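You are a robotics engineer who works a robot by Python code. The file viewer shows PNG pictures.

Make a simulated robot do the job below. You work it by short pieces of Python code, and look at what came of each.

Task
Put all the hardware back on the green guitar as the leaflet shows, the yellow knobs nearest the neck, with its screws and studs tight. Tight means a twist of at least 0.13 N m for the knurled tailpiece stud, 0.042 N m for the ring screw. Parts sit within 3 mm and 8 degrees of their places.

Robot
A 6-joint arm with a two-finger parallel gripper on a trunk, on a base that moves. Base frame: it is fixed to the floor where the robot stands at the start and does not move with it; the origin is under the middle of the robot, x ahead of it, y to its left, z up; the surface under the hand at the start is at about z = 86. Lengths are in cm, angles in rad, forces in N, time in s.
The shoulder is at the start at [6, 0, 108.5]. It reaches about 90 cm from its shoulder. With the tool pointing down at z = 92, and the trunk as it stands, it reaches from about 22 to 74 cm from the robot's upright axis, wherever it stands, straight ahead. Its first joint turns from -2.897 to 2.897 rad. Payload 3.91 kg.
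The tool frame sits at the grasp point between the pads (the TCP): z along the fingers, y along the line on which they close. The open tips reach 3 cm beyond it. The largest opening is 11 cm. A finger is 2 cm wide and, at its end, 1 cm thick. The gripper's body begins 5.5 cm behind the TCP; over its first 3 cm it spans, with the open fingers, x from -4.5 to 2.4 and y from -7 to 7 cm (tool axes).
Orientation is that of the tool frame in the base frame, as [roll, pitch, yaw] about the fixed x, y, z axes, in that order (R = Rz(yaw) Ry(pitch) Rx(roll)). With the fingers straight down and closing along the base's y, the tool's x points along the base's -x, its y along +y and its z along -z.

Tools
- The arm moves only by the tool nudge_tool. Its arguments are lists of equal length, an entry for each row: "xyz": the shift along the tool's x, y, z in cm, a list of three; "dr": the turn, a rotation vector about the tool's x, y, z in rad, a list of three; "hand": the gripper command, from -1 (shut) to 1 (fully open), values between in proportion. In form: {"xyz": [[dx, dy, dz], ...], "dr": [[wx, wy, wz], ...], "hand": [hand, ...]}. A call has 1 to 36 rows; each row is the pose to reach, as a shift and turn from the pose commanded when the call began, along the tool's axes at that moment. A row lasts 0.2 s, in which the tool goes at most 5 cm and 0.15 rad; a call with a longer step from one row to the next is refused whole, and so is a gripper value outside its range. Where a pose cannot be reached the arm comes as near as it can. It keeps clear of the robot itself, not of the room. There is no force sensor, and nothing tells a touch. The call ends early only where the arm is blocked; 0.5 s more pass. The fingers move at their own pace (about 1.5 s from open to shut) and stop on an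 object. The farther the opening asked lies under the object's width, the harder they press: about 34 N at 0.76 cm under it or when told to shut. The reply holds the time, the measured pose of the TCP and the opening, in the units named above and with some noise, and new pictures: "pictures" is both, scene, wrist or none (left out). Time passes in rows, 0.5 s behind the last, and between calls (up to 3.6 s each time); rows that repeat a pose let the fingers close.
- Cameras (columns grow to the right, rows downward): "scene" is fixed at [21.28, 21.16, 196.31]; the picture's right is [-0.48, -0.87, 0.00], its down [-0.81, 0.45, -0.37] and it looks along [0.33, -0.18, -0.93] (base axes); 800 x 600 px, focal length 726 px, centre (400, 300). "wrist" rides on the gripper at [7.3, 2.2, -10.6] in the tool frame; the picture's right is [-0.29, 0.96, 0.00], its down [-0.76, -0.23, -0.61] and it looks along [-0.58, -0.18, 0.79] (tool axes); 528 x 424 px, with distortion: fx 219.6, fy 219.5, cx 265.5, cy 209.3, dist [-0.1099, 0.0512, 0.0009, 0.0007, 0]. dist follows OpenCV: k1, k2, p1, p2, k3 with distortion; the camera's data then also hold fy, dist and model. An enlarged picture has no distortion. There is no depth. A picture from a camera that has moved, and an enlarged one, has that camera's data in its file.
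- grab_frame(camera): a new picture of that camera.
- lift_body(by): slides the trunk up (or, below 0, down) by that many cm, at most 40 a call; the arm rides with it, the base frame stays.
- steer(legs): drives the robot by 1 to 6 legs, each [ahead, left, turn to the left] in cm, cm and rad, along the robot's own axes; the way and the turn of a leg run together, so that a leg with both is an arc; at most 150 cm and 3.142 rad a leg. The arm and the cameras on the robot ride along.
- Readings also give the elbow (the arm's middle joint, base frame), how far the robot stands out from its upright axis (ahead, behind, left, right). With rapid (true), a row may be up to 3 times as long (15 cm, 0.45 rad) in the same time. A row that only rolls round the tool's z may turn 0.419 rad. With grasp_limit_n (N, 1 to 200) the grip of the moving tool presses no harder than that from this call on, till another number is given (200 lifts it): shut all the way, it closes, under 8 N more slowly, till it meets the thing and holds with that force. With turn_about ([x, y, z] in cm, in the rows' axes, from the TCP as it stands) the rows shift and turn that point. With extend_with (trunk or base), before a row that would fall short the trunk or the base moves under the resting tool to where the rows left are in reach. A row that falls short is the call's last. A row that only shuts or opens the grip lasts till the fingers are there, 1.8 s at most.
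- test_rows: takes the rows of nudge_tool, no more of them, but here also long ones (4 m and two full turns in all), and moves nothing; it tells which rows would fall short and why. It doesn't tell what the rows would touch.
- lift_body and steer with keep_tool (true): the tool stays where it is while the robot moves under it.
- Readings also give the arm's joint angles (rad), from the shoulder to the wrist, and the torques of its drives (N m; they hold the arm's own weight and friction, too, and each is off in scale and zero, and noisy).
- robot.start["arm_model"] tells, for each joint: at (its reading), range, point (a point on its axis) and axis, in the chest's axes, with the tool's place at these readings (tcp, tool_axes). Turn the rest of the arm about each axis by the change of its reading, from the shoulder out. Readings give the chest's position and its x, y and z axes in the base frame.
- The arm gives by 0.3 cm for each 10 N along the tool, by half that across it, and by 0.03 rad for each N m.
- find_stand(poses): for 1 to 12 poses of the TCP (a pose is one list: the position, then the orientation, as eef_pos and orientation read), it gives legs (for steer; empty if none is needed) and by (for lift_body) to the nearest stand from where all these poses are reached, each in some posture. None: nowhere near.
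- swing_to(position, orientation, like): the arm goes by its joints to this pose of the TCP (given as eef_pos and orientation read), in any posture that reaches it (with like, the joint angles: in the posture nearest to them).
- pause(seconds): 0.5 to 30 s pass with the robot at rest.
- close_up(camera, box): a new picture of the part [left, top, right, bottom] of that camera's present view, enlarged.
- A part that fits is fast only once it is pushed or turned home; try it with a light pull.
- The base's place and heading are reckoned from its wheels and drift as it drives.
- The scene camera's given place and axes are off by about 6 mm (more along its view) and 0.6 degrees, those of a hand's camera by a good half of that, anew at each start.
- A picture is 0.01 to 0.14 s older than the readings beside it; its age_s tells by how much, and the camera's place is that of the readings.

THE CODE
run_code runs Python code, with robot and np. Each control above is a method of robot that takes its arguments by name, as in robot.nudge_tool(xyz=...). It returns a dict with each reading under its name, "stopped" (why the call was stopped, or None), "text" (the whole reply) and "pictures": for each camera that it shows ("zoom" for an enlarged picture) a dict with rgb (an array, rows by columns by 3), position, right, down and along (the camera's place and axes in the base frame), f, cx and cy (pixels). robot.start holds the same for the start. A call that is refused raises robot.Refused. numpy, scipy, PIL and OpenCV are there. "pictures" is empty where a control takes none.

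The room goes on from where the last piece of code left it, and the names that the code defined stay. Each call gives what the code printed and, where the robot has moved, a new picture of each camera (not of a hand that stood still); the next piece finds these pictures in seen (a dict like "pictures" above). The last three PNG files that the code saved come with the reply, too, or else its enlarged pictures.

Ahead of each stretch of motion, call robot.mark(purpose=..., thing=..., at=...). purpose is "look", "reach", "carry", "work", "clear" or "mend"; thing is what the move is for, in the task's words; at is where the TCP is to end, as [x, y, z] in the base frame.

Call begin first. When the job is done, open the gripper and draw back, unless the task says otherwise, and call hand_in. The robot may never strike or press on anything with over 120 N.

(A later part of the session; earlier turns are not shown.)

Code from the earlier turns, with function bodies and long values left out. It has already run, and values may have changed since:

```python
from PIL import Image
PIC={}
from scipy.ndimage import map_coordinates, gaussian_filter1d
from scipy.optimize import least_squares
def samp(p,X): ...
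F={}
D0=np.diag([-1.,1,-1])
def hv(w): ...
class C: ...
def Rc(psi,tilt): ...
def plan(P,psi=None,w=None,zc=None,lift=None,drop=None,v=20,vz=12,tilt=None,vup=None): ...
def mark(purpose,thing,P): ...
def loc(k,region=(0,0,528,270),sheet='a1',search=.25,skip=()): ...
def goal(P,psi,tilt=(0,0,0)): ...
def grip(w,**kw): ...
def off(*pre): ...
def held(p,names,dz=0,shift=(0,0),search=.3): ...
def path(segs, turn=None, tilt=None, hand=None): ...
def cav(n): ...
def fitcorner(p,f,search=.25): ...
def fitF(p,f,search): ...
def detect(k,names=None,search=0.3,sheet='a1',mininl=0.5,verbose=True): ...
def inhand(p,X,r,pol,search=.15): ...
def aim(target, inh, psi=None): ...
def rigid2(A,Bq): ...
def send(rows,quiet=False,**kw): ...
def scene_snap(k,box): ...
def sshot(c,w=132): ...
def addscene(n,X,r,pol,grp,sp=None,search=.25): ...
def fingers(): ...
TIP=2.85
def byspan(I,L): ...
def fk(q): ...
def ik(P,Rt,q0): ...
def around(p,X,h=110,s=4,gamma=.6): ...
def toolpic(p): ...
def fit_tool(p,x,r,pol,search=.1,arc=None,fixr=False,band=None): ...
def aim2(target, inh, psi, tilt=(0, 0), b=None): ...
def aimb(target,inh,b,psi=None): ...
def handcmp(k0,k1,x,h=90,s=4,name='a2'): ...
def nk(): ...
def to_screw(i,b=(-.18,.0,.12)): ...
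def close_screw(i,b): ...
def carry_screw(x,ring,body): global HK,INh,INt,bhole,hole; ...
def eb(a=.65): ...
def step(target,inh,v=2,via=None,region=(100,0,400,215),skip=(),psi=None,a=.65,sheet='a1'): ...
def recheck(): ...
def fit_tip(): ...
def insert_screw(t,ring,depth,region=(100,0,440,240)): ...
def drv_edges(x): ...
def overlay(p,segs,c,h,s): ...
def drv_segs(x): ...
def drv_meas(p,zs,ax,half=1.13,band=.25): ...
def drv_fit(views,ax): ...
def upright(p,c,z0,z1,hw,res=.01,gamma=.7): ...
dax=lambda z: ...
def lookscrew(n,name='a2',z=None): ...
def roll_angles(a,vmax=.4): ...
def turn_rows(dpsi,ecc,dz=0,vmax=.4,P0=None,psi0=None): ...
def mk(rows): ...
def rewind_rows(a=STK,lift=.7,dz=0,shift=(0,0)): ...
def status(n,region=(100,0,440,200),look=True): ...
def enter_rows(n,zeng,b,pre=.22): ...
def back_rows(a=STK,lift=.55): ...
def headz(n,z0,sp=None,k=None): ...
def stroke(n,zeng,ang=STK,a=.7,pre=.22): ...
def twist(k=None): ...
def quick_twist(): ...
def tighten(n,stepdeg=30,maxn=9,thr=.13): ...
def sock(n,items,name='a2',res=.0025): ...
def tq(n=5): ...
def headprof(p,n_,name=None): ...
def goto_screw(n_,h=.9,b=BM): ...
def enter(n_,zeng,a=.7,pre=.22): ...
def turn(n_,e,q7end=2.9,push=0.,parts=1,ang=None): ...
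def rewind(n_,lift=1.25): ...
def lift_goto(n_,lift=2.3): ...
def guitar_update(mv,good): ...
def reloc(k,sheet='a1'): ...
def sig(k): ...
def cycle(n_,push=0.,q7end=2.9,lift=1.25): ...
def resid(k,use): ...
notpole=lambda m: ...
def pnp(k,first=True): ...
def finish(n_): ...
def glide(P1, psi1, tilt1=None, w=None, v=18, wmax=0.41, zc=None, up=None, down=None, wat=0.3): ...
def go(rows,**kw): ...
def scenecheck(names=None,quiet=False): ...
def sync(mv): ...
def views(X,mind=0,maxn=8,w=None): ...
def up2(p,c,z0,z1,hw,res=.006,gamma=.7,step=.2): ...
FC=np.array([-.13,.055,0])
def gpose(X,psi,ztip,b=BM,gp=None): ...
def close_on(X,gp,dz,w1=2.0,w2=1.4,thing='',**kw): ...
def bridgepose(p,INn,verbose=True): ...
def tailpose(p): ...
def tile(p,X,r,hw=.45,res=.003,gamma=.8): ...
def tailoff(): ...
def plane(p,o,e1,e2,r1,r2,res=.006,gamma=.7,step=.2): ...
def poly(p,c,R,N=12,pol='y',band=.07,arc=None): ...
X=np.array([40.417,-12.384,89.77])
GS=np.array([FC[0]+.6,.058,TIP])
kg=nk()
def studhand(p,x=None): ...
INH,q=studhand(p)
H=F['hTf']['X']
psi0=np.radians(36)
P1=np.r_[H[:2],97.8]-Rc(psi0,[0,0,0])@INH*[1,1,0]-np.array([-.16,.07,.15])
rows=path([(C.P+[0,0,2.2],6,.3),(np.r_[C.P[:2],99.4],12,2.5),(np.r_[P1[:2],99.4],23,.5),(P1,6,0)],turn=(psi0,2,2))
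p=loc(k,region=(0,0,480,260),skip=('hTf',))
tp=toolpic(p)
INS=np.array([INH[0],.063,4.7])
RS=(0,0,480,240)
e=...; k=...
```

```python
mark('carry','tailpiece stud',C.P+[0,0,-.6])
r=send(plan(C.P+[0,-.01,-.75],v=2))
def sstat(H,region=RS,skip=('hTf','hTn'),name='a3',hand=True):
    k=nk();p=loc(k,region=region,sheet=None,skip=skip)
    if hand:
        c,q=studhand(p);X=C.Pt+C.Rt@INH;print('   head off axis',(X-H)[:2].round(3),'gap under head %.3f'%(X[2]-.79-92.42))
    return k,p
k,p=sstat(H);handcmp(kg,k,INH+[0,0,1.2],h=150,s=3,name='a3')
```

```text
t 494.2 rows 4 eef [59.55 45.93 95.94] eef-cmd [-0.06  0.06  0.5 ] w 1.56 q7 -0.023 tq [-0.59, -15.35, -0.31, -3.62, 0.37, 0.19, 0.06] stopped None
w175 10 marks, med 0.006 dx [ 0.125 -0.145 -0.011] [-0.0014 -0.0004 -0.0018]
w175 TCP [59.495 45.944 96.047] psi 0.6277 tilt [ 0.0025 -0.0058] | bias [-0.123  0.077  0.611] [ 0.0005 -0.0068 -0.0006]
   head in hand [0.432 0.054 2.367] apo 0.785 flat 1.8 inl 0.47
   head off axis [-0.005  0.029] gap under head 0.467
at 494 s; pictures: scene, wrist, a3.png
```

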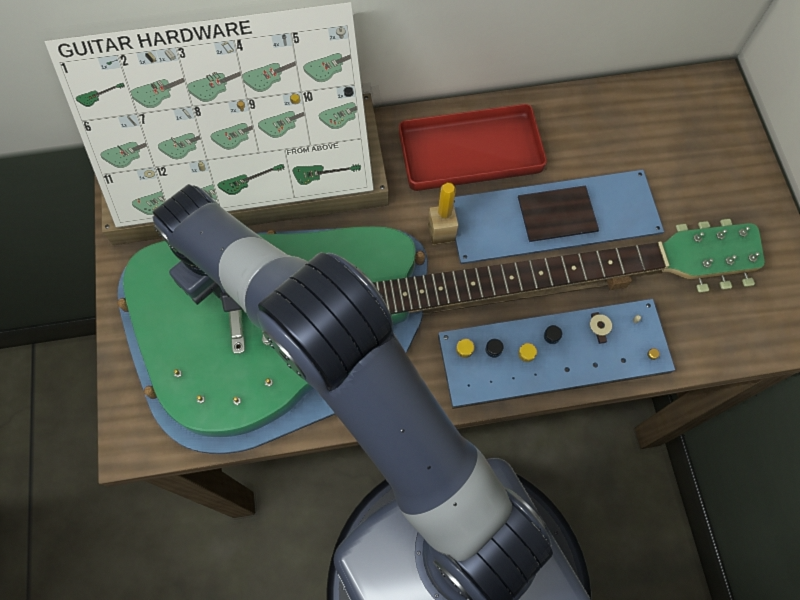

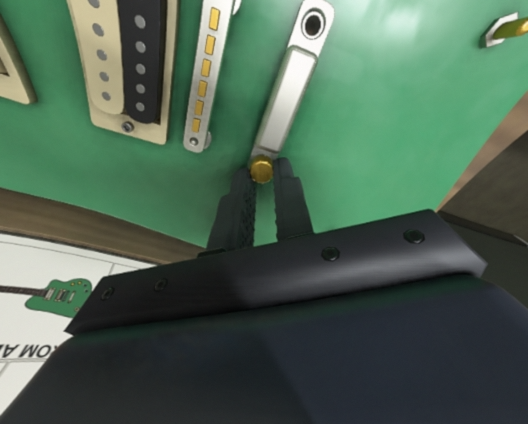

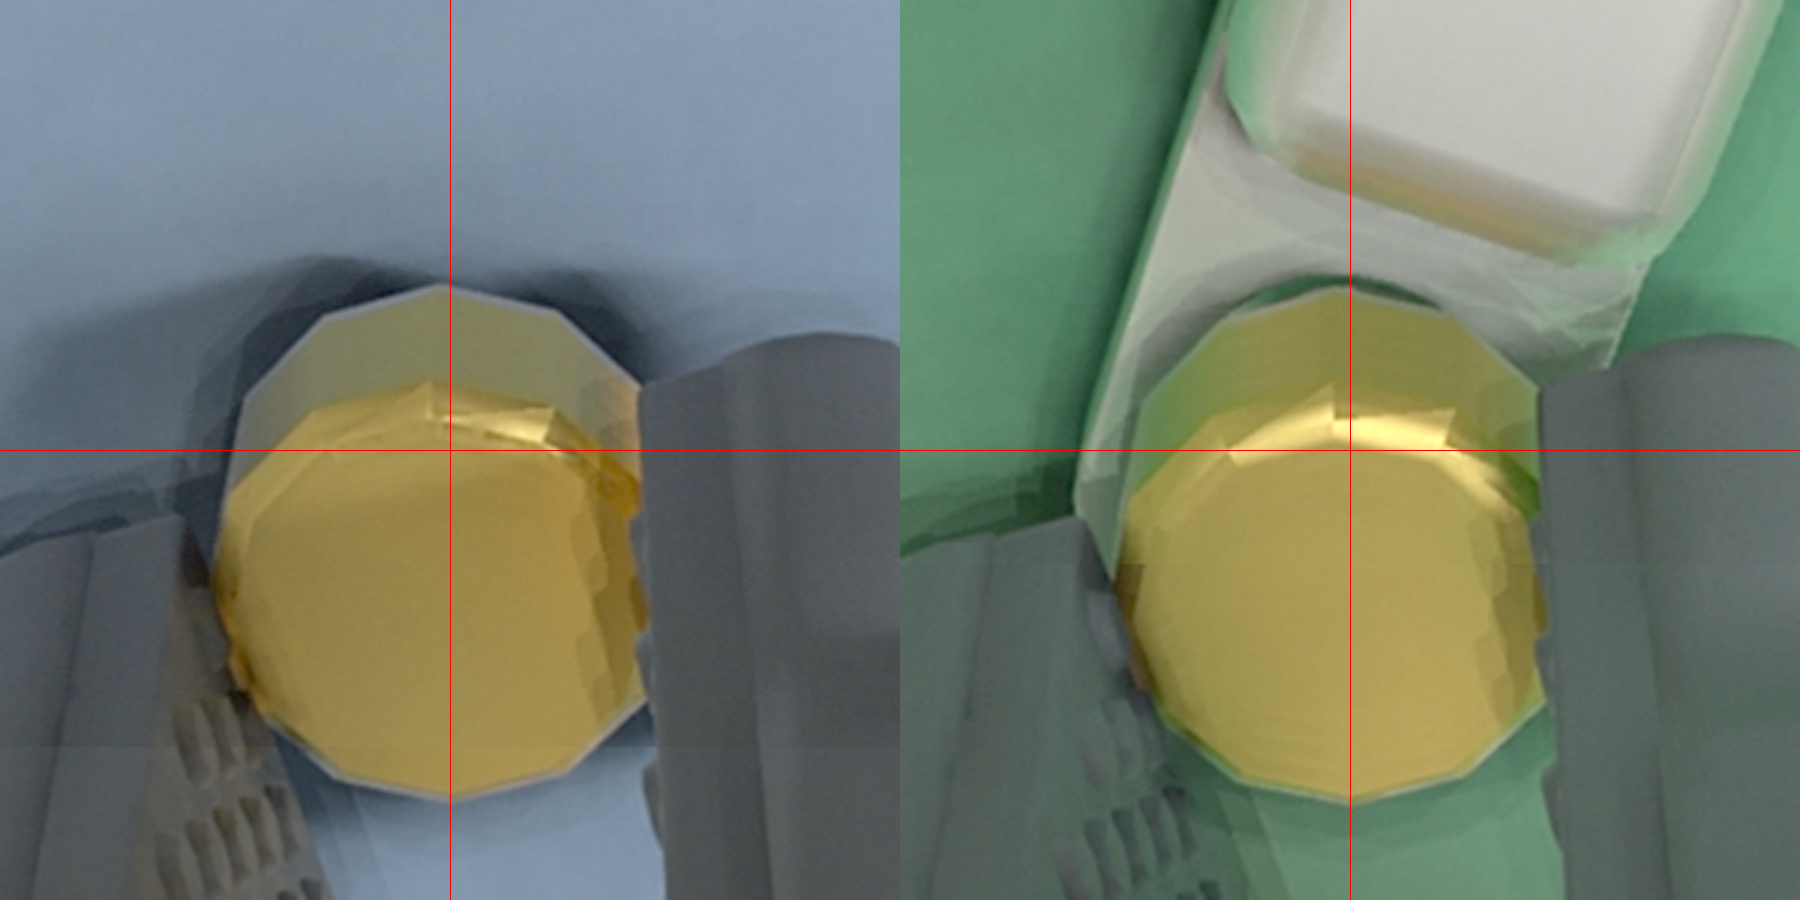

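```python
EAX=np.array([-.025,.05,0]);TH=np.radians(36)
def arc(P0,ps0,ps1,gs,dz,w,vmax=.41):
    ecc=(gs-EAX)*[1,1,0];c=P0+Rc(ps0,C.tilt)@ecc;d=ps1-ps0
    return [(c-Rc(ps0+a,C.tilt)@ecc+[0,0,dz*a/d],ps0+a,C.tilt.copy(),w) for a in roll_angles(d,vmax)]
mark('work','tailpiece stud',C.P)
rows=arc(C.P+[0,-.01,.22],C.psi,-TH,INH,-.03,0)
rows.append(rows[-1])
r=go(rows)
k,p=sstat(H);handcmp('w175',k,INH+[0,0,1.2],h=150,s=3,name='a3')
```

```text
t 495.7 rows 7 eef [59.56 45.24 96.07] eef-cmd [-0.03 -0.03  0.45] w 1.56 q7 1.215 tq [0.38, -18.01, -0.53, -3.74, -0.05, 0.47, 0.02] stopped None
w176 11 marks, med 0.007 dx [-0.104 -0.068  0.051] [-0.0019  0.001   0.0111]
w176 TCP [59.468 45.373 96.011] psi -0.6104 tilt [ 0.002  -0.0026] | bias [-0.128  0.098  0.386] [ 0.     -0.0036  0.0179]
   head in hand [0.427 0.06  2.367] apo 0.786 flat 1.3 inl 0.53
   head off axis [0.035 0.004] gap under head 0.434
at 496 s; pictures: scene, wrist, a3.png
```

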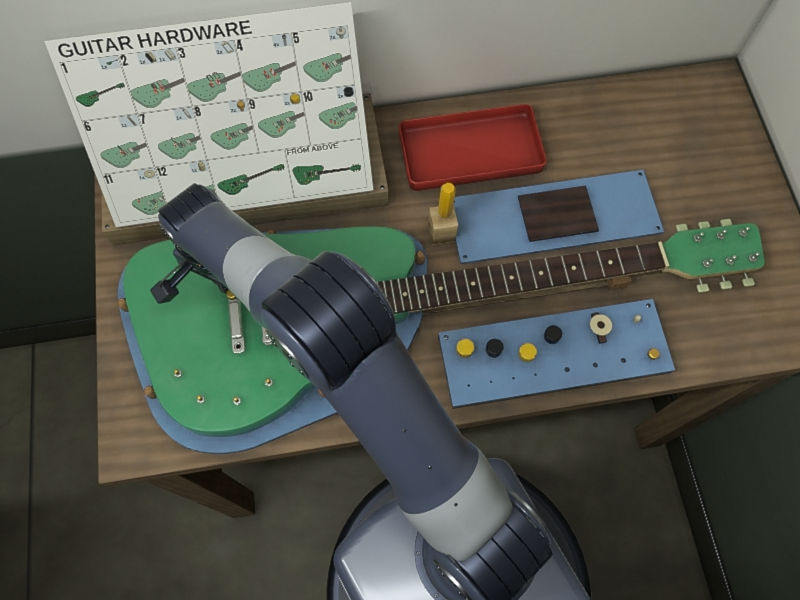

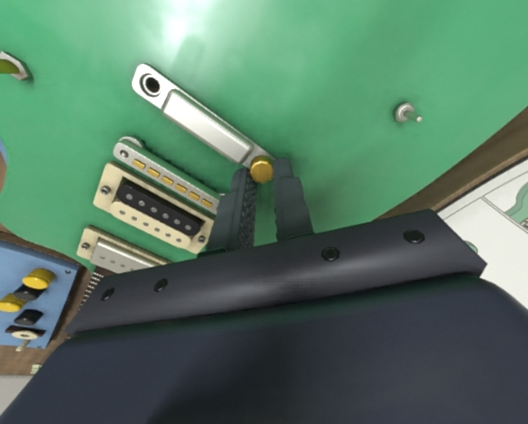

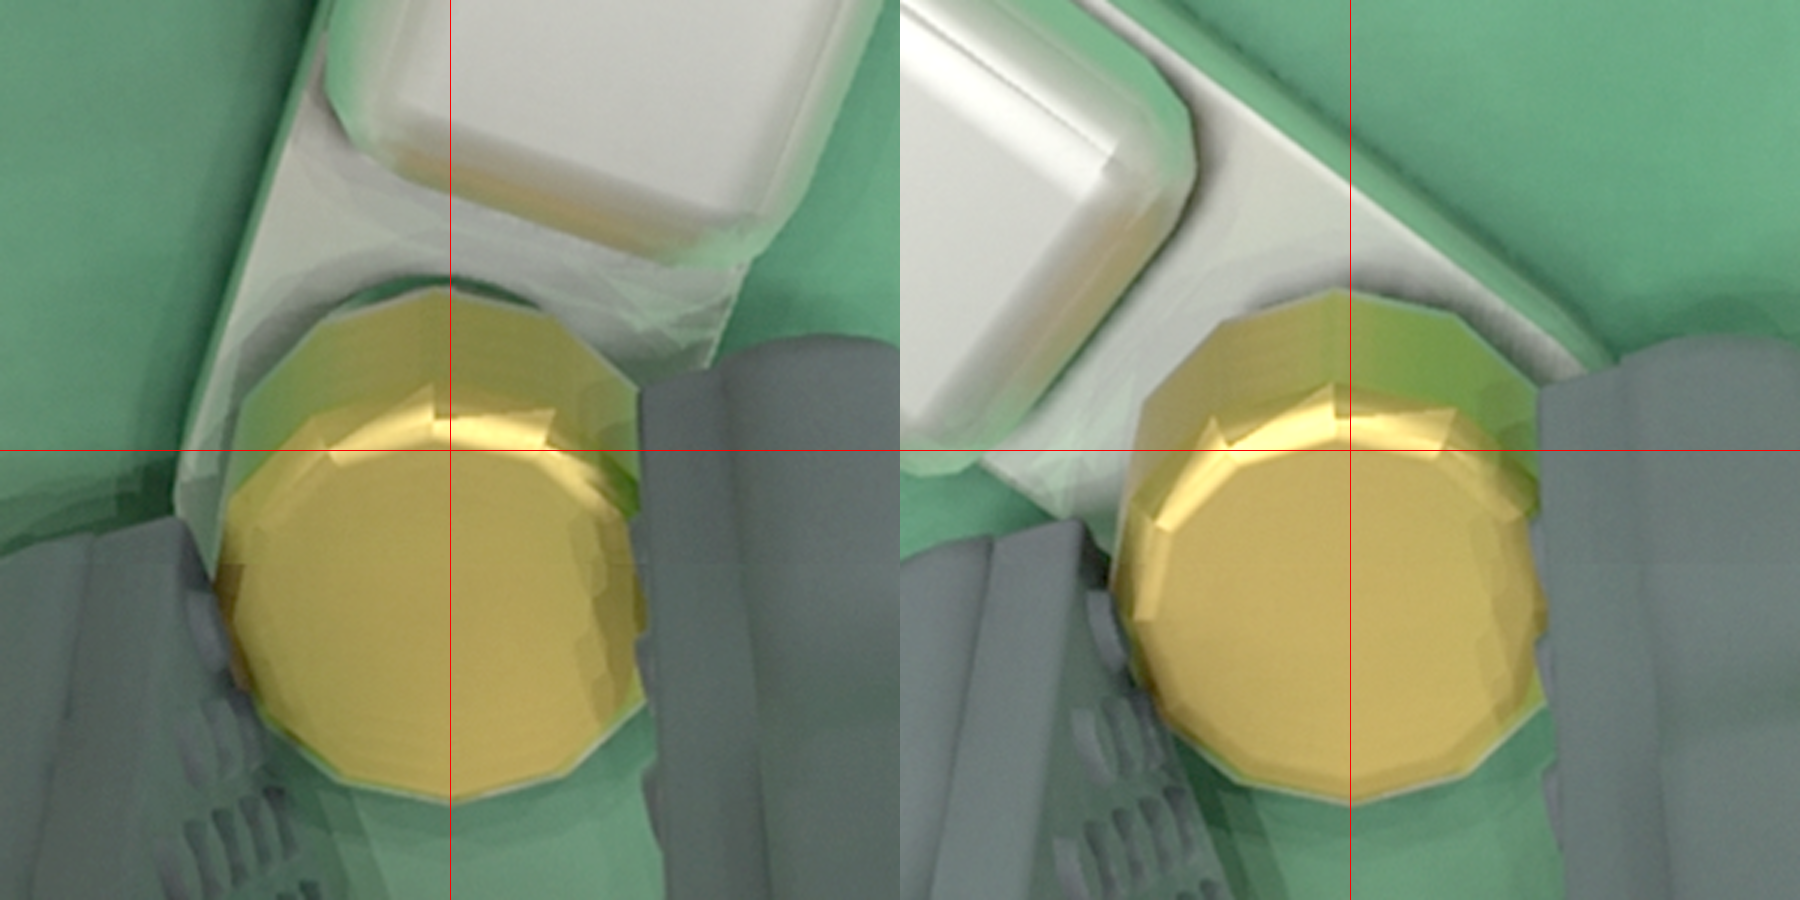

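```python
def ringz(p,H,z0,half=65):
    a0=np.arctan2(*(H-p['position'])[[1,0]]);th=a0+np.radians(np.linspace(-half,half,160));z=z0
    for it in range(2):
        rs=.83+np.linspace(-.09,.09,61)
        X=np.stack(np.broadcast_arrays(H[0]+np.cos(th)[:,None]*rs,H[1]+np.sin(th)[:,None]*rs,z),-1)
        s=samp(p,X)@np.array([1.,-.2,-.8]);g=-gaussian_filter1d(s,2.,axis=1,order=1,mode='nearest');j=g[:,2:-2].argmax(1)+2
        P=X[np.arange(len(th)),j];o=p['position']
        def f(x):
            d=(o+(P-o)*((x[0]-o[2])/(P[:,2]-o[2]))[:,None])[:,:2]-H[:2]-x[2]*np.array([-np.sin(a0),np.cos(a0)])
            a=(np.arctan2(d[:,1],d[:,0])-x[1]+np.pi/12)%(np.pi/6)-np.pi/12
            return np.linalg.norm(d,axis=1)*np.cos(a)-.818
        x=min((least_squares(f,[z,a,0],loss='cauchy',f_scale=.004) for a in np.linspace(0,np.pi/6,6,endpoint=False)),key=lambda r:r.cost).x;z=x[0]
    return z,float(np.degrees(x[1])%30),x[2],float((np.abs(f(x))<.008).mean())
for kk in('w175','w176'): print(kk,np.round(ringz(PIC[kk],H,93.67),3))
def strokes(H,gs,zr,N,b,psic=0.,th=TH,last=None,dzs=.025,**kw):
    # zr: height of the head's widest ring now; b: expected offset of the free arm
    ecc=(gs-EAX)*[1,1,0];rows=[(C.P.copy(),C.psi,C.tilt.copy(),2.2)];P=C.P.copy();ps=C.psi
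    for i in range(N):
        z=zr-dzs*i+gs[2]-b[2]
        c1=np.array([H[0],H[1],0])-Rc(0,C.tilt)@EAX*0-np.array([b[0],b[1],0])-np.array([C.tilt[1]*-1,C.tilt[0],0])*0
        c0=P+Rc(ps,C.tilt)@ecc;c1[2]=z
        A=roll_angles(psic+th-ps,.41)
        for a in A:
            s=a/A[-1];c=c0+s*(c1-c0);rows.append((c-Rc(ps+a,C.tilt)@ecc,ps+a,C.tilt.copy(),2.2))
        rows.append(rows[-1]);rows.append((rows[-1][0],psic+th,C.tilt.copy(),0))
        end=psic-th if(i<N-1 or last is None) else psic+th-last
        if end<psic+th-1e-3: rows+=arc(rows[-1][0],psic+th,end,gs,-dzs*(psic+th-end)/(2*th),0)
        P,ps=rows[-1][0],rows[-1][1]
        if i<N-1: rows.append((P,ps,C.tilt.copy(),2.2))
    return rows
def axisbias():
    # offset of the wrist's turning axis from its commanded place
    return (C.Pt+C.Rt@EAX)-(C.P+Rc(C.psi,C.tilt)@EAX)
print(axisbias())
GSf=np.array([.52,.058,2.367])
rows=strokes(H,GSf,93.645,3,(-.13,.08,.17));print(len(rows))
for r_ in rows[:16]: print(r_[0].round(2),round(r_[1],2),r_[3])
```

```text
w175 [93.688  7.996  0.033  0.631]
w176 [93.681 27.541  0.043  0.556]
[-0.12886451  0.09937938  0.38630302]
45
[59.6  45.27 95.62] -0.63 2.2
[59.62 45.31 95.64] -0.55 2.2
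[59.69 45.43 95.68] -0.31 2.2
[59.74 45.6  95.73] 0.0 2.2
[59.73 45.78 95.79] 0.31 2.2
[59.69 45.9  95.83] 0.55 2.2
[59.67 45.93 95.84] 0.63 2.2
[59.67 45.93 95.84] 0.63 2.2
[59.67 45.93 95.84] 0.63 0
[59.69 45.9  95.84] 0.55 0
[59.74 45.78 95.84] 0.31 0
[59.77 45.61 95.83] 0.0 0
[59.74 45.44 95.82] -0.31 0
[59.68 45.33 95.82] -0.55 0
[59.66 45.29 95.82] -0.63 0
[59.66 45.29 95.82] -0.63 2.2
at 496 s; pictures: none, as the robot has not moved
```

```python
FR=(.18,.5,.82,1.)
def strokes(H,gs,zr,N,b,psic=0.,th=TH,last=None,dzs=.025,wo=2.2):
    ecc=(gs-EAX)*[1,1,0];rows=[];P=C.P.copy();ps=C.psi;tl=C.tilt.copy()
    for i in range(N):
        rows.append((P,ps,tl,wo))
        c0=P+Rc(ps,tl)@ecc;c1=np.array([H[0]-b[0],H[1]-b[1],zr-dzs*i+gs[2]-b[2]])
        for s in FR:
            a=ps+s*(psic+th-ps);rows.append((c0+s*(c1-c0)-Rc(a,tl)@ecc,a,tl,wo))
        rows.append(rows[-1]);rows.append((rows[-1][0],psic+th,tl,0))
        d=2*th if(i<N-1 or last is None) else last
        if d>0:
            for s in FR:
                a=psic+th-s*d;rows.append((c1+[0,0,-dzs*s*d/(2*th)]-Rc(a,tl)@ecc,a,tl,0))
        P,ps=rows[-1][0],rows[-1][1]
        if i<N-1: rows.append(rows[-1])
    return rows
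def studstat(H,z0,prev=None,region=RS):
    k=nk();p=loc(k,region=region,sheet=None,skip=('hTf','hTn'))
    z,ph,lat,inl=ringz(p,H,z0);x=C.Rt.T@(np.r_[H[:2],z]-C.Pt)
    print('   ring z %.3f gap %.3f phase %.1f lat %.3f inl %.2f | stud axis in hand'%(z,z-.79-92.42,ph,lat,inl),x.round(3),'axis bias',axisbias().round(3))
    if prev: handcmp(prev,k,x+[0,0,1.2],h=150,s=3,name='a3')
    return k,z
rows=strokes(H,GSf,93.655,3,(-.13,.08,.17));print(len(rows))
r=go(rows)
k,zr=studstat(H,93.58,'w176')
```

```text
35
t 504.4 rows 35 eef [59.5  45.34 96.  ] eef-cmd [-0.16  0.04  0.22] w 1.56 q7 1.223 tq [0.29, -20.46, -0.36, -5.23, -0.25, 0.43, 0.04] stopped None
w177 10 marks, med 0.003 dx [-0.021 -0.026  0.008] [-0.0008  0.0004  0.0055]
w177 TCP [59.433 45.386 95.885] psi -0.6248 tilt [-0.     -0.0014] | bias [-0.226  0.093  0.109] [-0.002  -0.0024  0.0035]
   ring z 93.546 gap 0.336 phase 18.7 lat 0.020 inl 0.57 | stud axis in hand [0.462 0.053 2.338] axis bias [-0.226  0.094  0.109]
at 504 s; pictures: scene, wrist, a3.png
```

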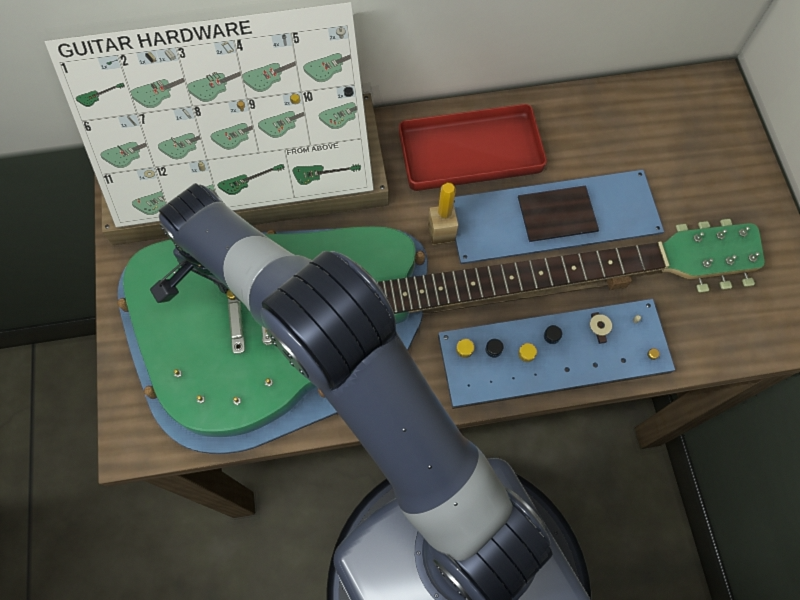

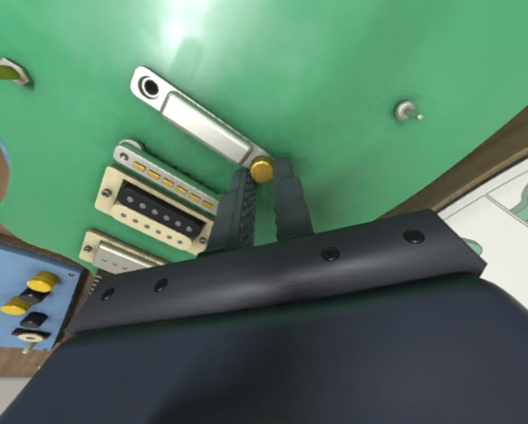

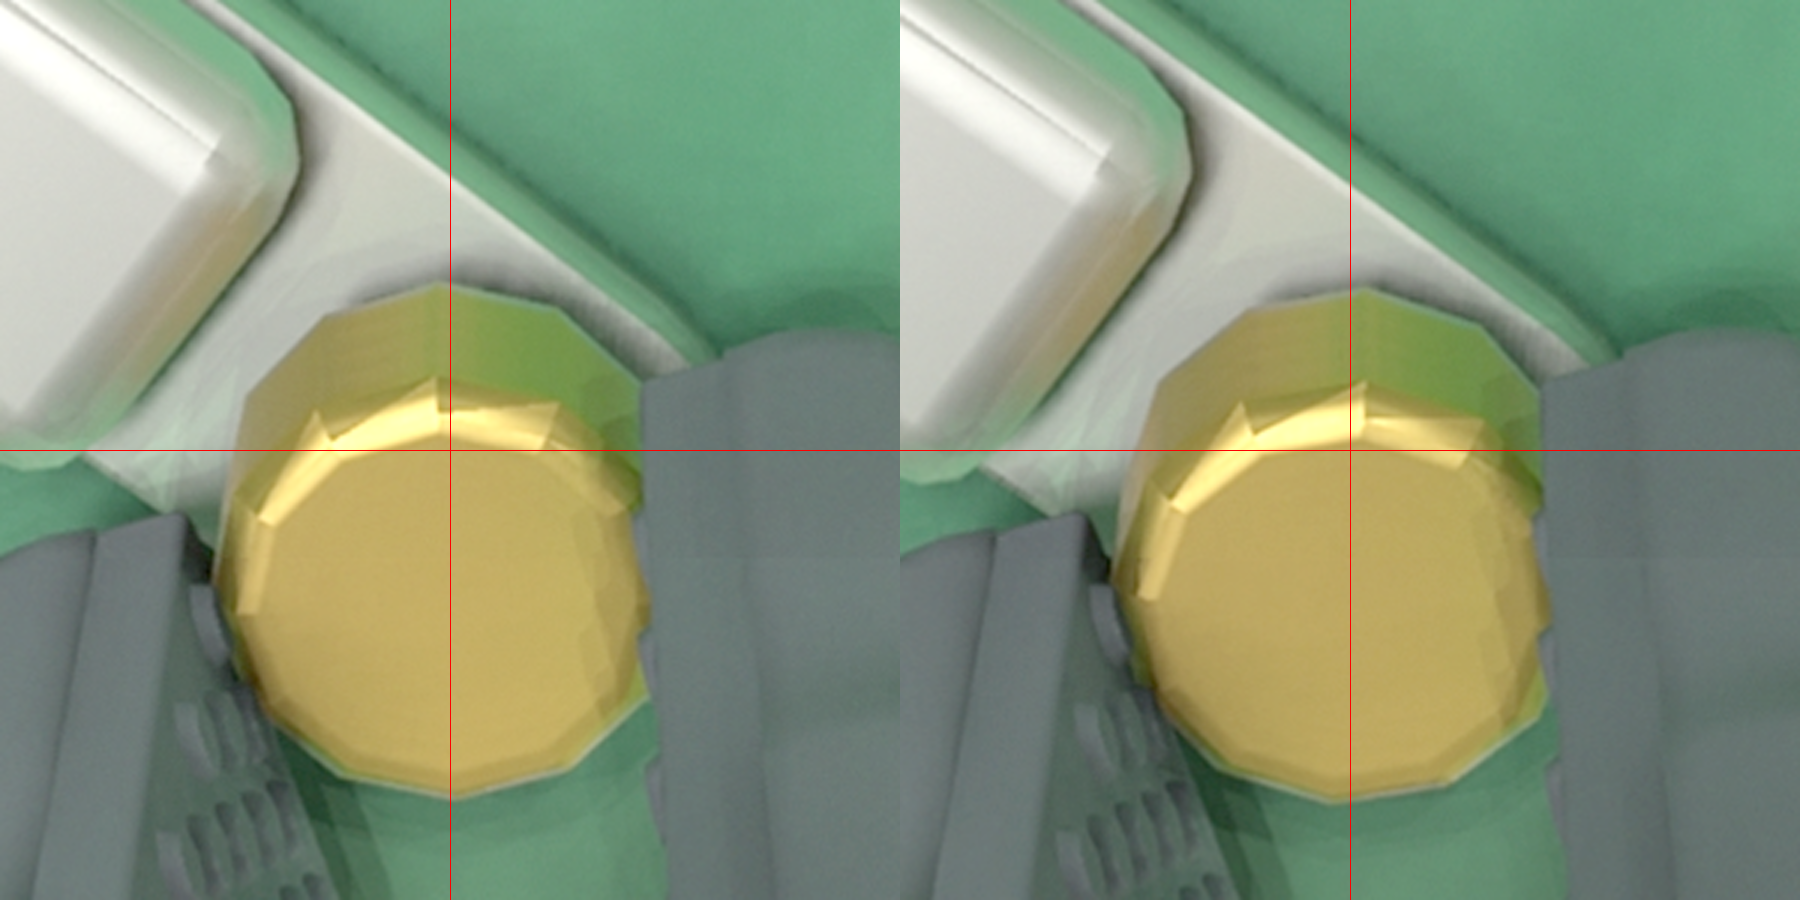

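```python
prev=k
r=go(strokes(H,GSf,zr,3,(-.19,.09,.15),dzs=.033))
k,zr=studstat(H,zr-.1,prev)
if zr-93.21>.2:
    prev=k;r=go(strokes(H,GSf,zr,3,(-.19,.09,.15),dzs=.03));k,zr=studstat(H,zr-.1,prev)
```

```text
t 513.3 rows 35 eef [59.62 45.27 95.71] eef-cmd [-0.1  -0.01  0.05] w 1.52 q7 1.225 tq [-0.74, -22.3, -0.41, -6.51, 0.26, 0.05, 0.1] stopped None
w178 10 marks, med 0.006 dx [-0.023 -0.105 -0.021] [-0.0013  0.0004  0.0053]
w178 TCP [59.565 45.325 95.742] psi -0.6263 tilt [-0.002  -0.0025] | bias [-0.154  0.043  0.079] [-0.004  -0.0035  0.002 ]
   ring z 93.501 gap 0.291 phase 10.8 lat 0.027 inl 0.62 | stud axis in hand [0.609 0.026 2.239] axis bias [-0.154  0.043  0.079]
t 522.1 rows 35 eef [59.69 45.2  95.74] eef-cmd [-0.03 -0.08  0.11] w 1.55 q7 1.222 tq [-0.96, -20.71, -0.49, -6.36, 0.33, -0.23, 0.03] stopped None
w179 10 marks, med 0.006 dx [-0.087 -0.185 -0.01 ] [-0.0014  0.0008  0.0251]
w179 TCP [59.588 45.312 95.793] psi -0.6072 tilt [-0.0005 -0.0002] | bias [-0.131  0.03   0.166] [-0.0024 -0.0012  0.0212]
   ring z 93.456 gap 0.246 phase 5.9 lat 0.039 inl 0.57 | stud axis in hand [0.628 0.035 2.338] axis bias [-0.132  0.031  0.166]
at 522 s; pictures: scene, wrist, a3.png
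```

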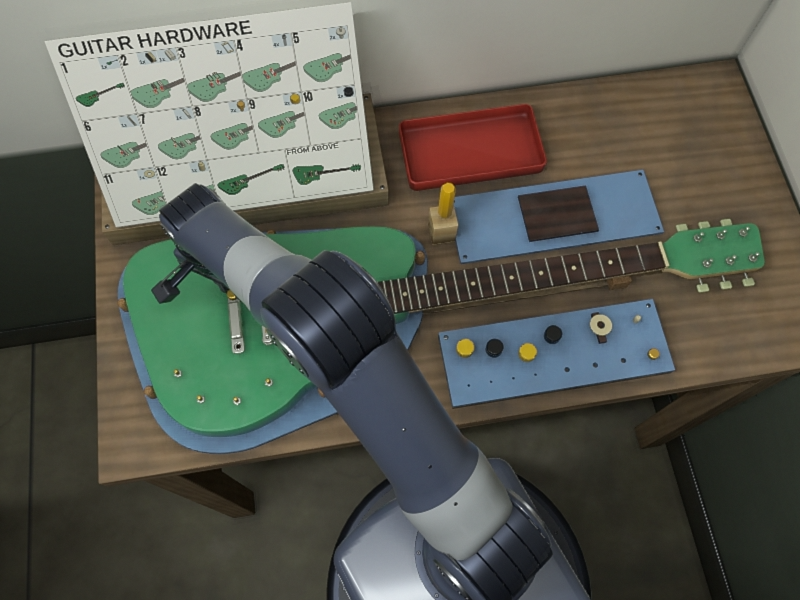

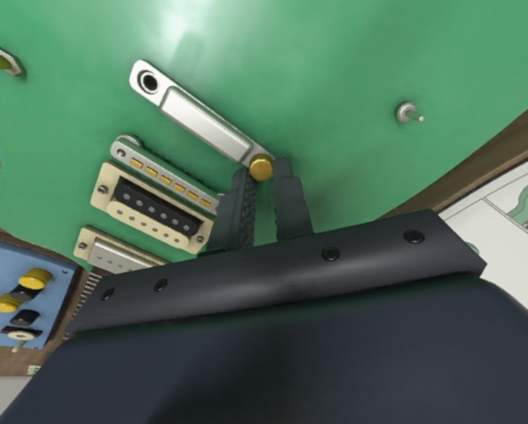

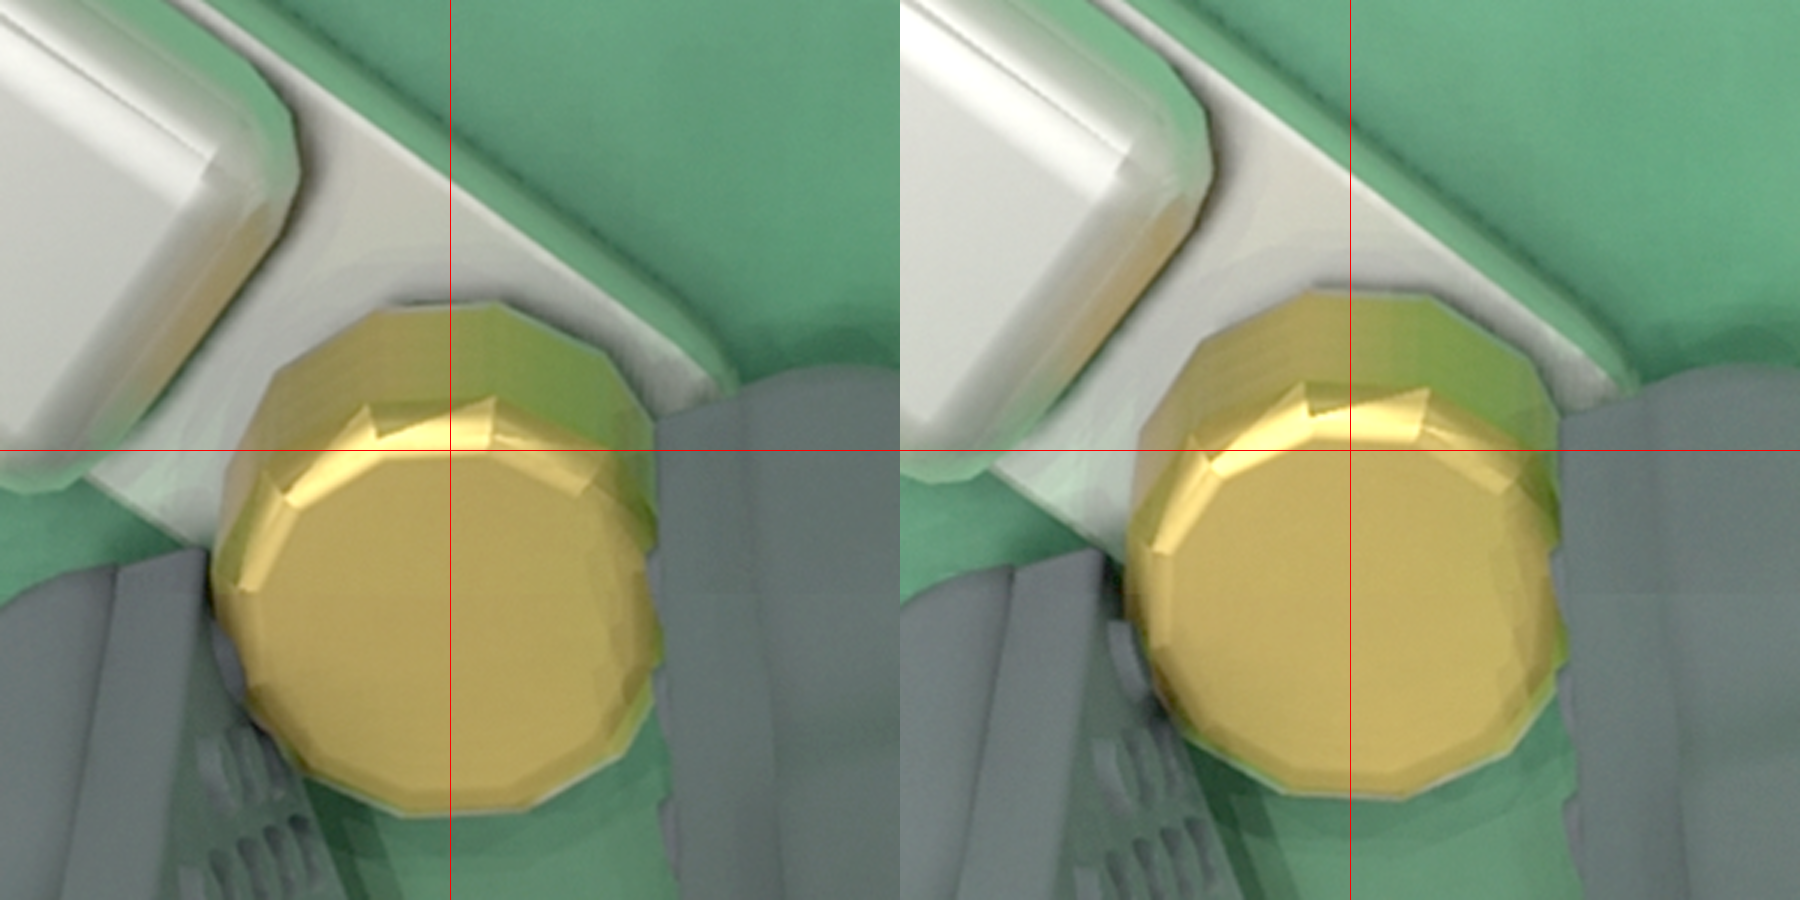

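```python
for i in range(2):
    prev=k;r=go(strokes(H,GSf,zr,3,(-.15,.07,.15),dzs=.025));k,zr=studstat(H,zr-.07,prev)
    if r['joint torques'][6]>.15: break
```

```text
t 531.1 rows 35 eef [59.65 45.24 95.74] eef-cmd [-0.03 -0.06  0.14] w 1.55 q7 1.22 tq [0.28, -19.12, -0.41, -4.54, -0.11, 0.27, 0.02] stopped None
w180 10 marks, med 0.006 dx [-0.078 -0.178 -0.004] [-0.0014  0.0006  0.0224]
w180 TCP [59.551 45.354 95.796] psi -0.6081 tilt [-0.001   0.0013] | bias [-0.128  0.052  0.199] [-0.003   0.0002  0.0203]
   ring z 93.368 gap 0.158 phase 29.5 lat 0.045 inl 0.53 | stud axis in hand [0.572 0.025 2.427] axis bias [-0.129  0.053  0.199]
t 539.7 rows 35 eef [59.51 45.33 95.86] eef-cmd [-0.17  0.03  0.35] w 1.55 q7 1.218 tq [-0.92, -20.88, -0.45, -6.22, 0.33, -0.25, 0.04] stopped None
w181 10 marks, med 0.006 dx [-0.033 -0.128  0.032] [-0.0018  0.0006  0.0165]
w181 TCP [59.522 45.342 95.688] psi -0.6127 tilt [0.0005 0.0047] | bias [-0.157  0.04   0.178] [-0.0015  0.0037  0.0156]
   ring z 93.285 gap 0.075 phase 21.8 lat 0.039 inl 0.55 | stud axis in hand [0.547 0.051 2.405] axis bias [-0.157  0.04   0.178]
at 540 s; pictures: scene, wrist, a3.png
```

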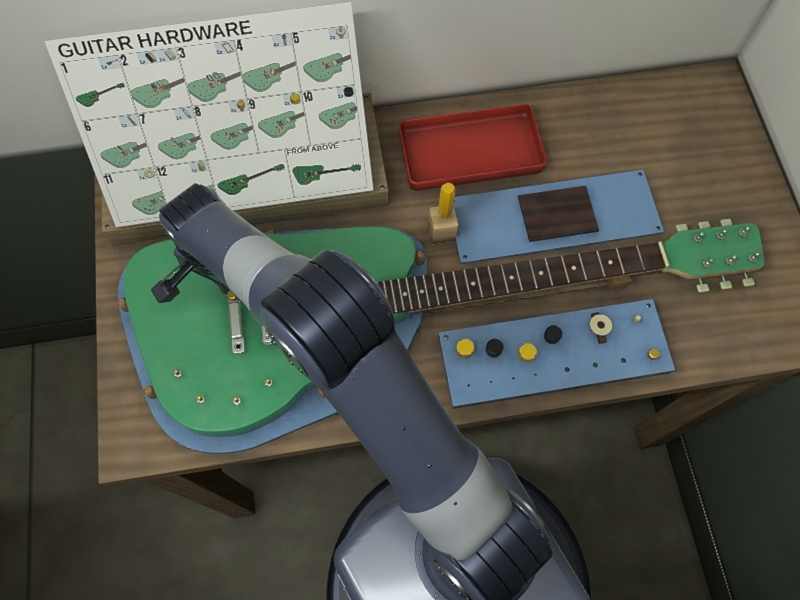

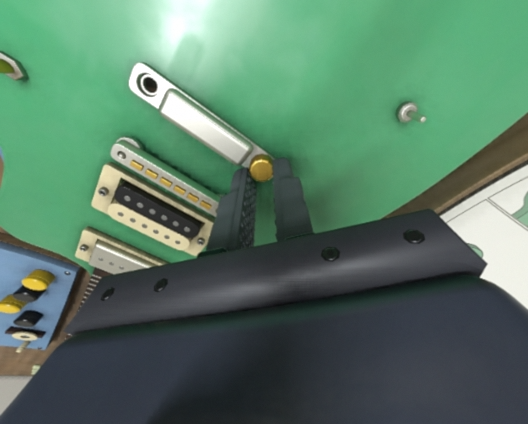

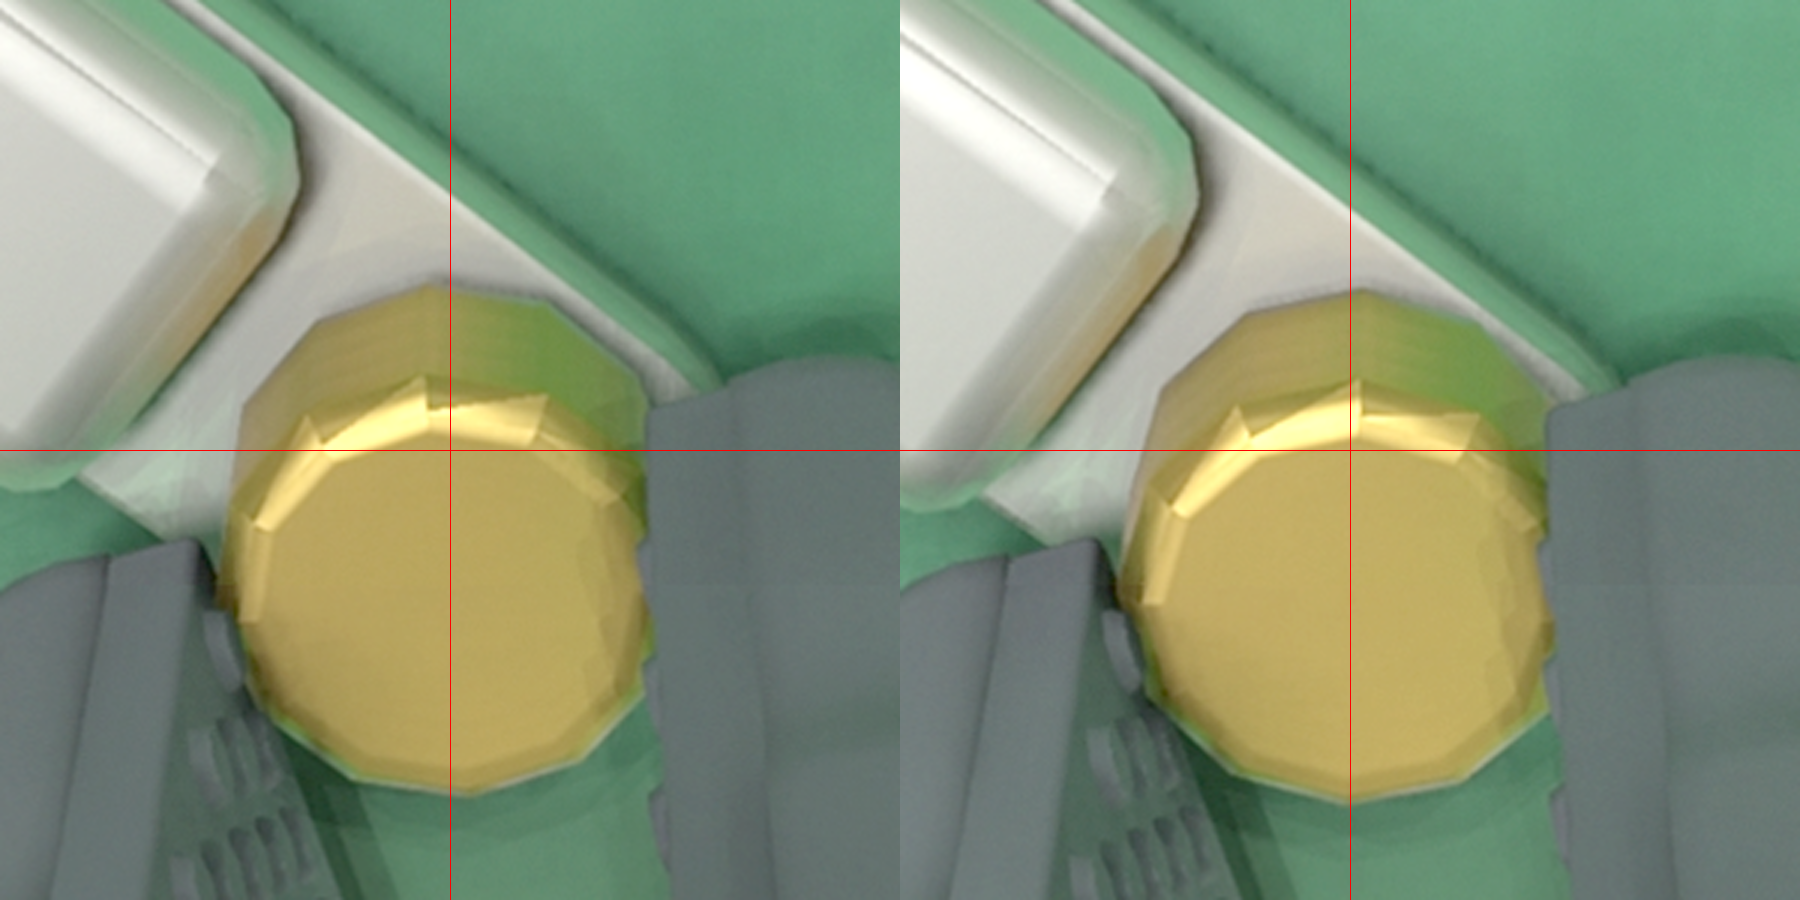

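```python
prev=k;r=go(strokes(H,GSf,zr,2,(-.15,.06,.17),dzs=.025));k,zr=studstat(H,zr-.05,prev)
if r['joint torques'][6]<.14:
    prev=k;r=go(strokes(H,GSf,zr,1,(-.15,.06,.17),dzs=.02));k,zr=studstat(H,zr-.02,prev)
```

```text
t 545.6 rows 23 eef [59.43 45.33 95.59] eef-cmd [-0.25  0.02  0.16] w 1.53 q7 1.223 tq [-0.9, -18.3, -0.48, -5.26, 0.16, 0.42, 0.07] stopped None
w182 10 marks, med 0.005 dx [-0.121 -0.065 -0.104] [-0.0004  0.0009  0.0071]
w182 TCP [59.509 45.359 95.617] psi -0.6254 tilt [-0.0022  0.0004] | bias [-0.171  0.047  0.186] [-0.0042 -0.0006  0.0029]
   ring z 93.233 gap 0.023 phase 26.7 lat 0.043 inl 0.53 | stud axis in hand [0.538 0.037 2.384] axis bias [-0.171  0.047  0.186]
t 549.0 rows 11 eef [59.62 45.29 95.55] eef-cmd [-0.06 -0.02  0.14] w 1.53 q7 1.222 tq [-0.55, -20.94, -0.35, -5.37, 0.28, 0.16, -0.02] stopped None
w183 10 marks, med 0.006 dx [-0.078 -0.052 -0.052] [-0.0008  0.0007  0.0088]
w183 TCP [59.514 45.353 95.533] psi -0.6218 tilt [-0.0019  0.0013] | bias [-0.165  0.041  0.125] [-0.0039  0.0003  0.0065]
   ring z 93.198 gap -0.012 phase 13.4 lat 0.035 inl 0.54 | stud axis in hand [0.544 0.041 2.335] axis bias [-0.165  0.041  0.125]
at 549 s; pictures: scene, wrist, a3.png
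```

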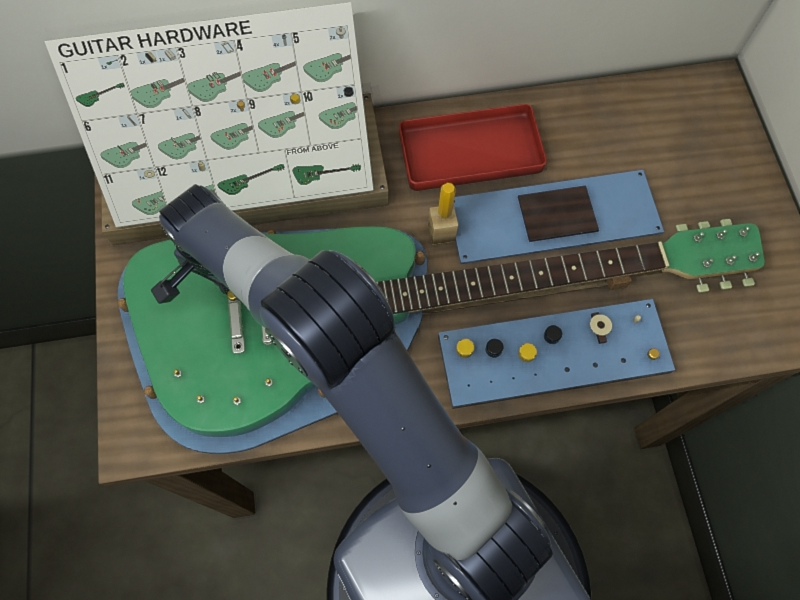

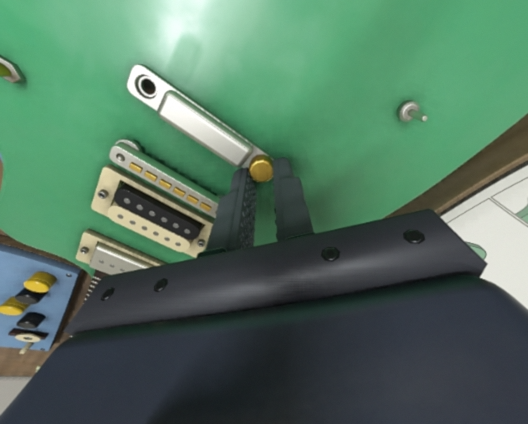

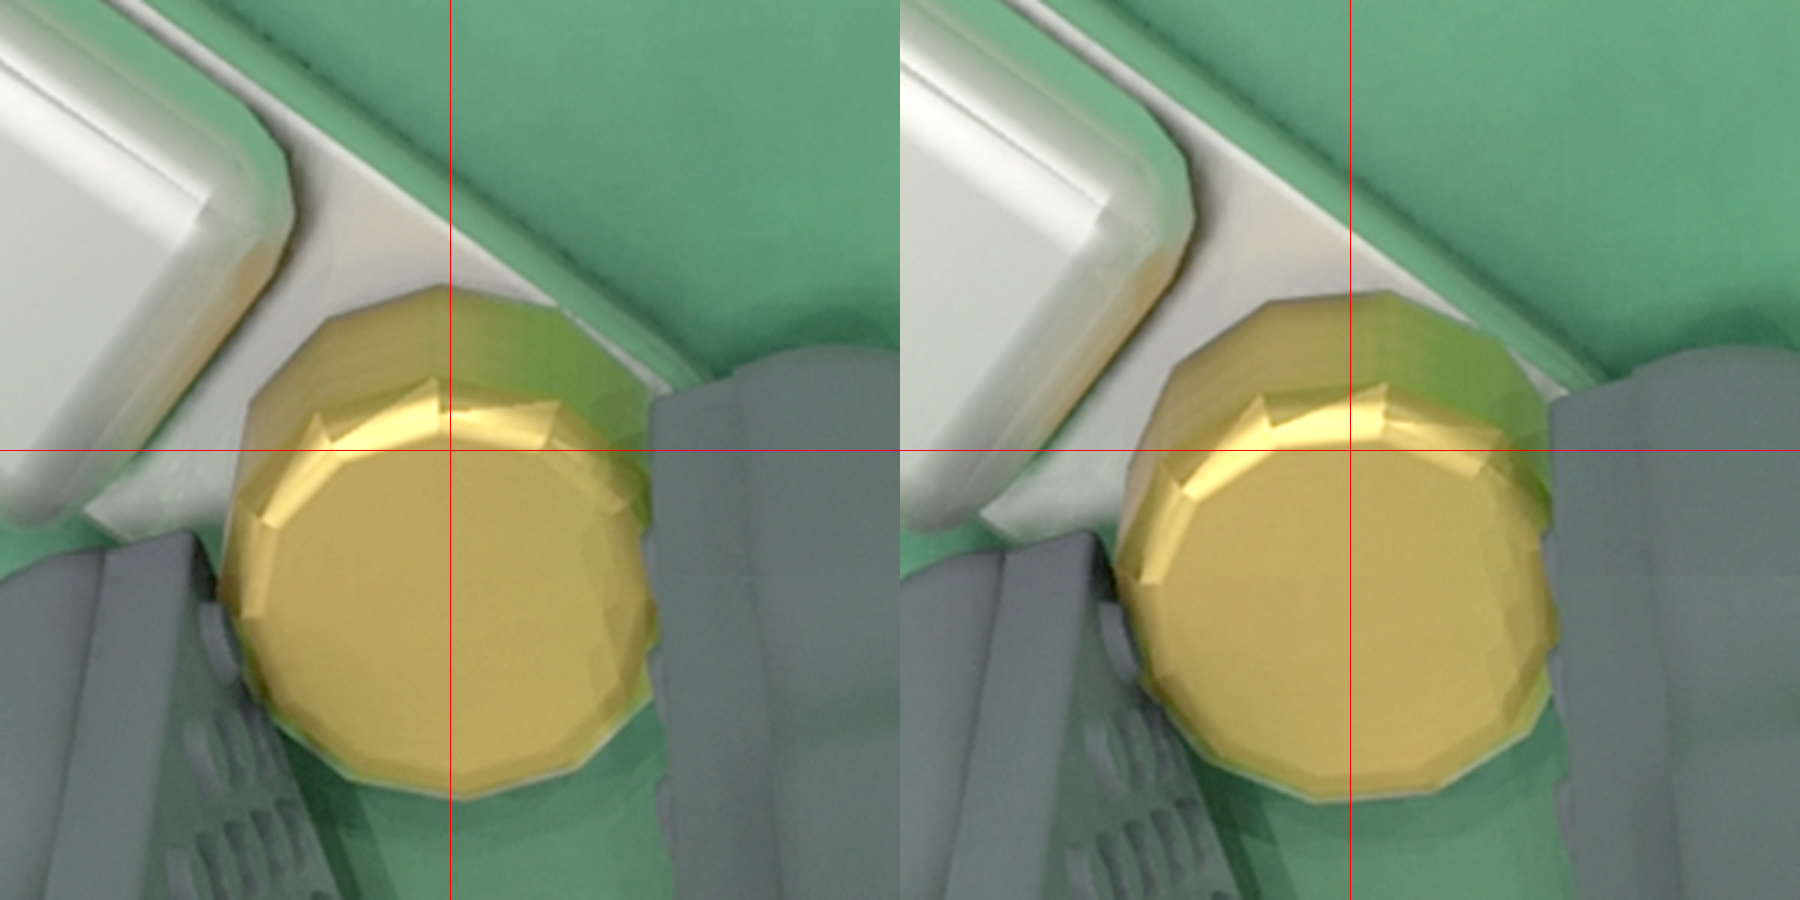

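```python
for i in range(2):
    prev=k;r=go(strokes(H,GSf+[.02,0,0],zr,1,(-.15,.05,.17),dzs=.015));k,zr=studstat(H,zr-.01,prev)
    if r['joint torques'][6]>.14: break
```

```text
t 552.6 rows 11 eef [59.59 45.3  95.56] eef-cmd [-0.11 -0.01  0.18] w 1.53 q7 1.218 tq [-0.36, -20.73, -0.45, -5.18, 0.13, 0.16, 0.16] stopped None
w184 10 marks, med 0.005 dx [-0.04  -0.111  0.068] [-0.0018  0.0006  0.0026]
w184 TCP [59.473 45.362 95.531] psi -0.6219 tilt [-0.0008 -0.0021] | bias [-0.223  0.051  0.152] [-0.0027 -0.0031  0.0064]
   ring z 93.158 gap -0.052 phase 5.8 lat 0.029 inl 0.46 | stud axis in hand [0.51  0.051 2.373] axis bias [-0.223  0.051  0.153]
at 553 s; pictures: scene, wrist, a3.png
```

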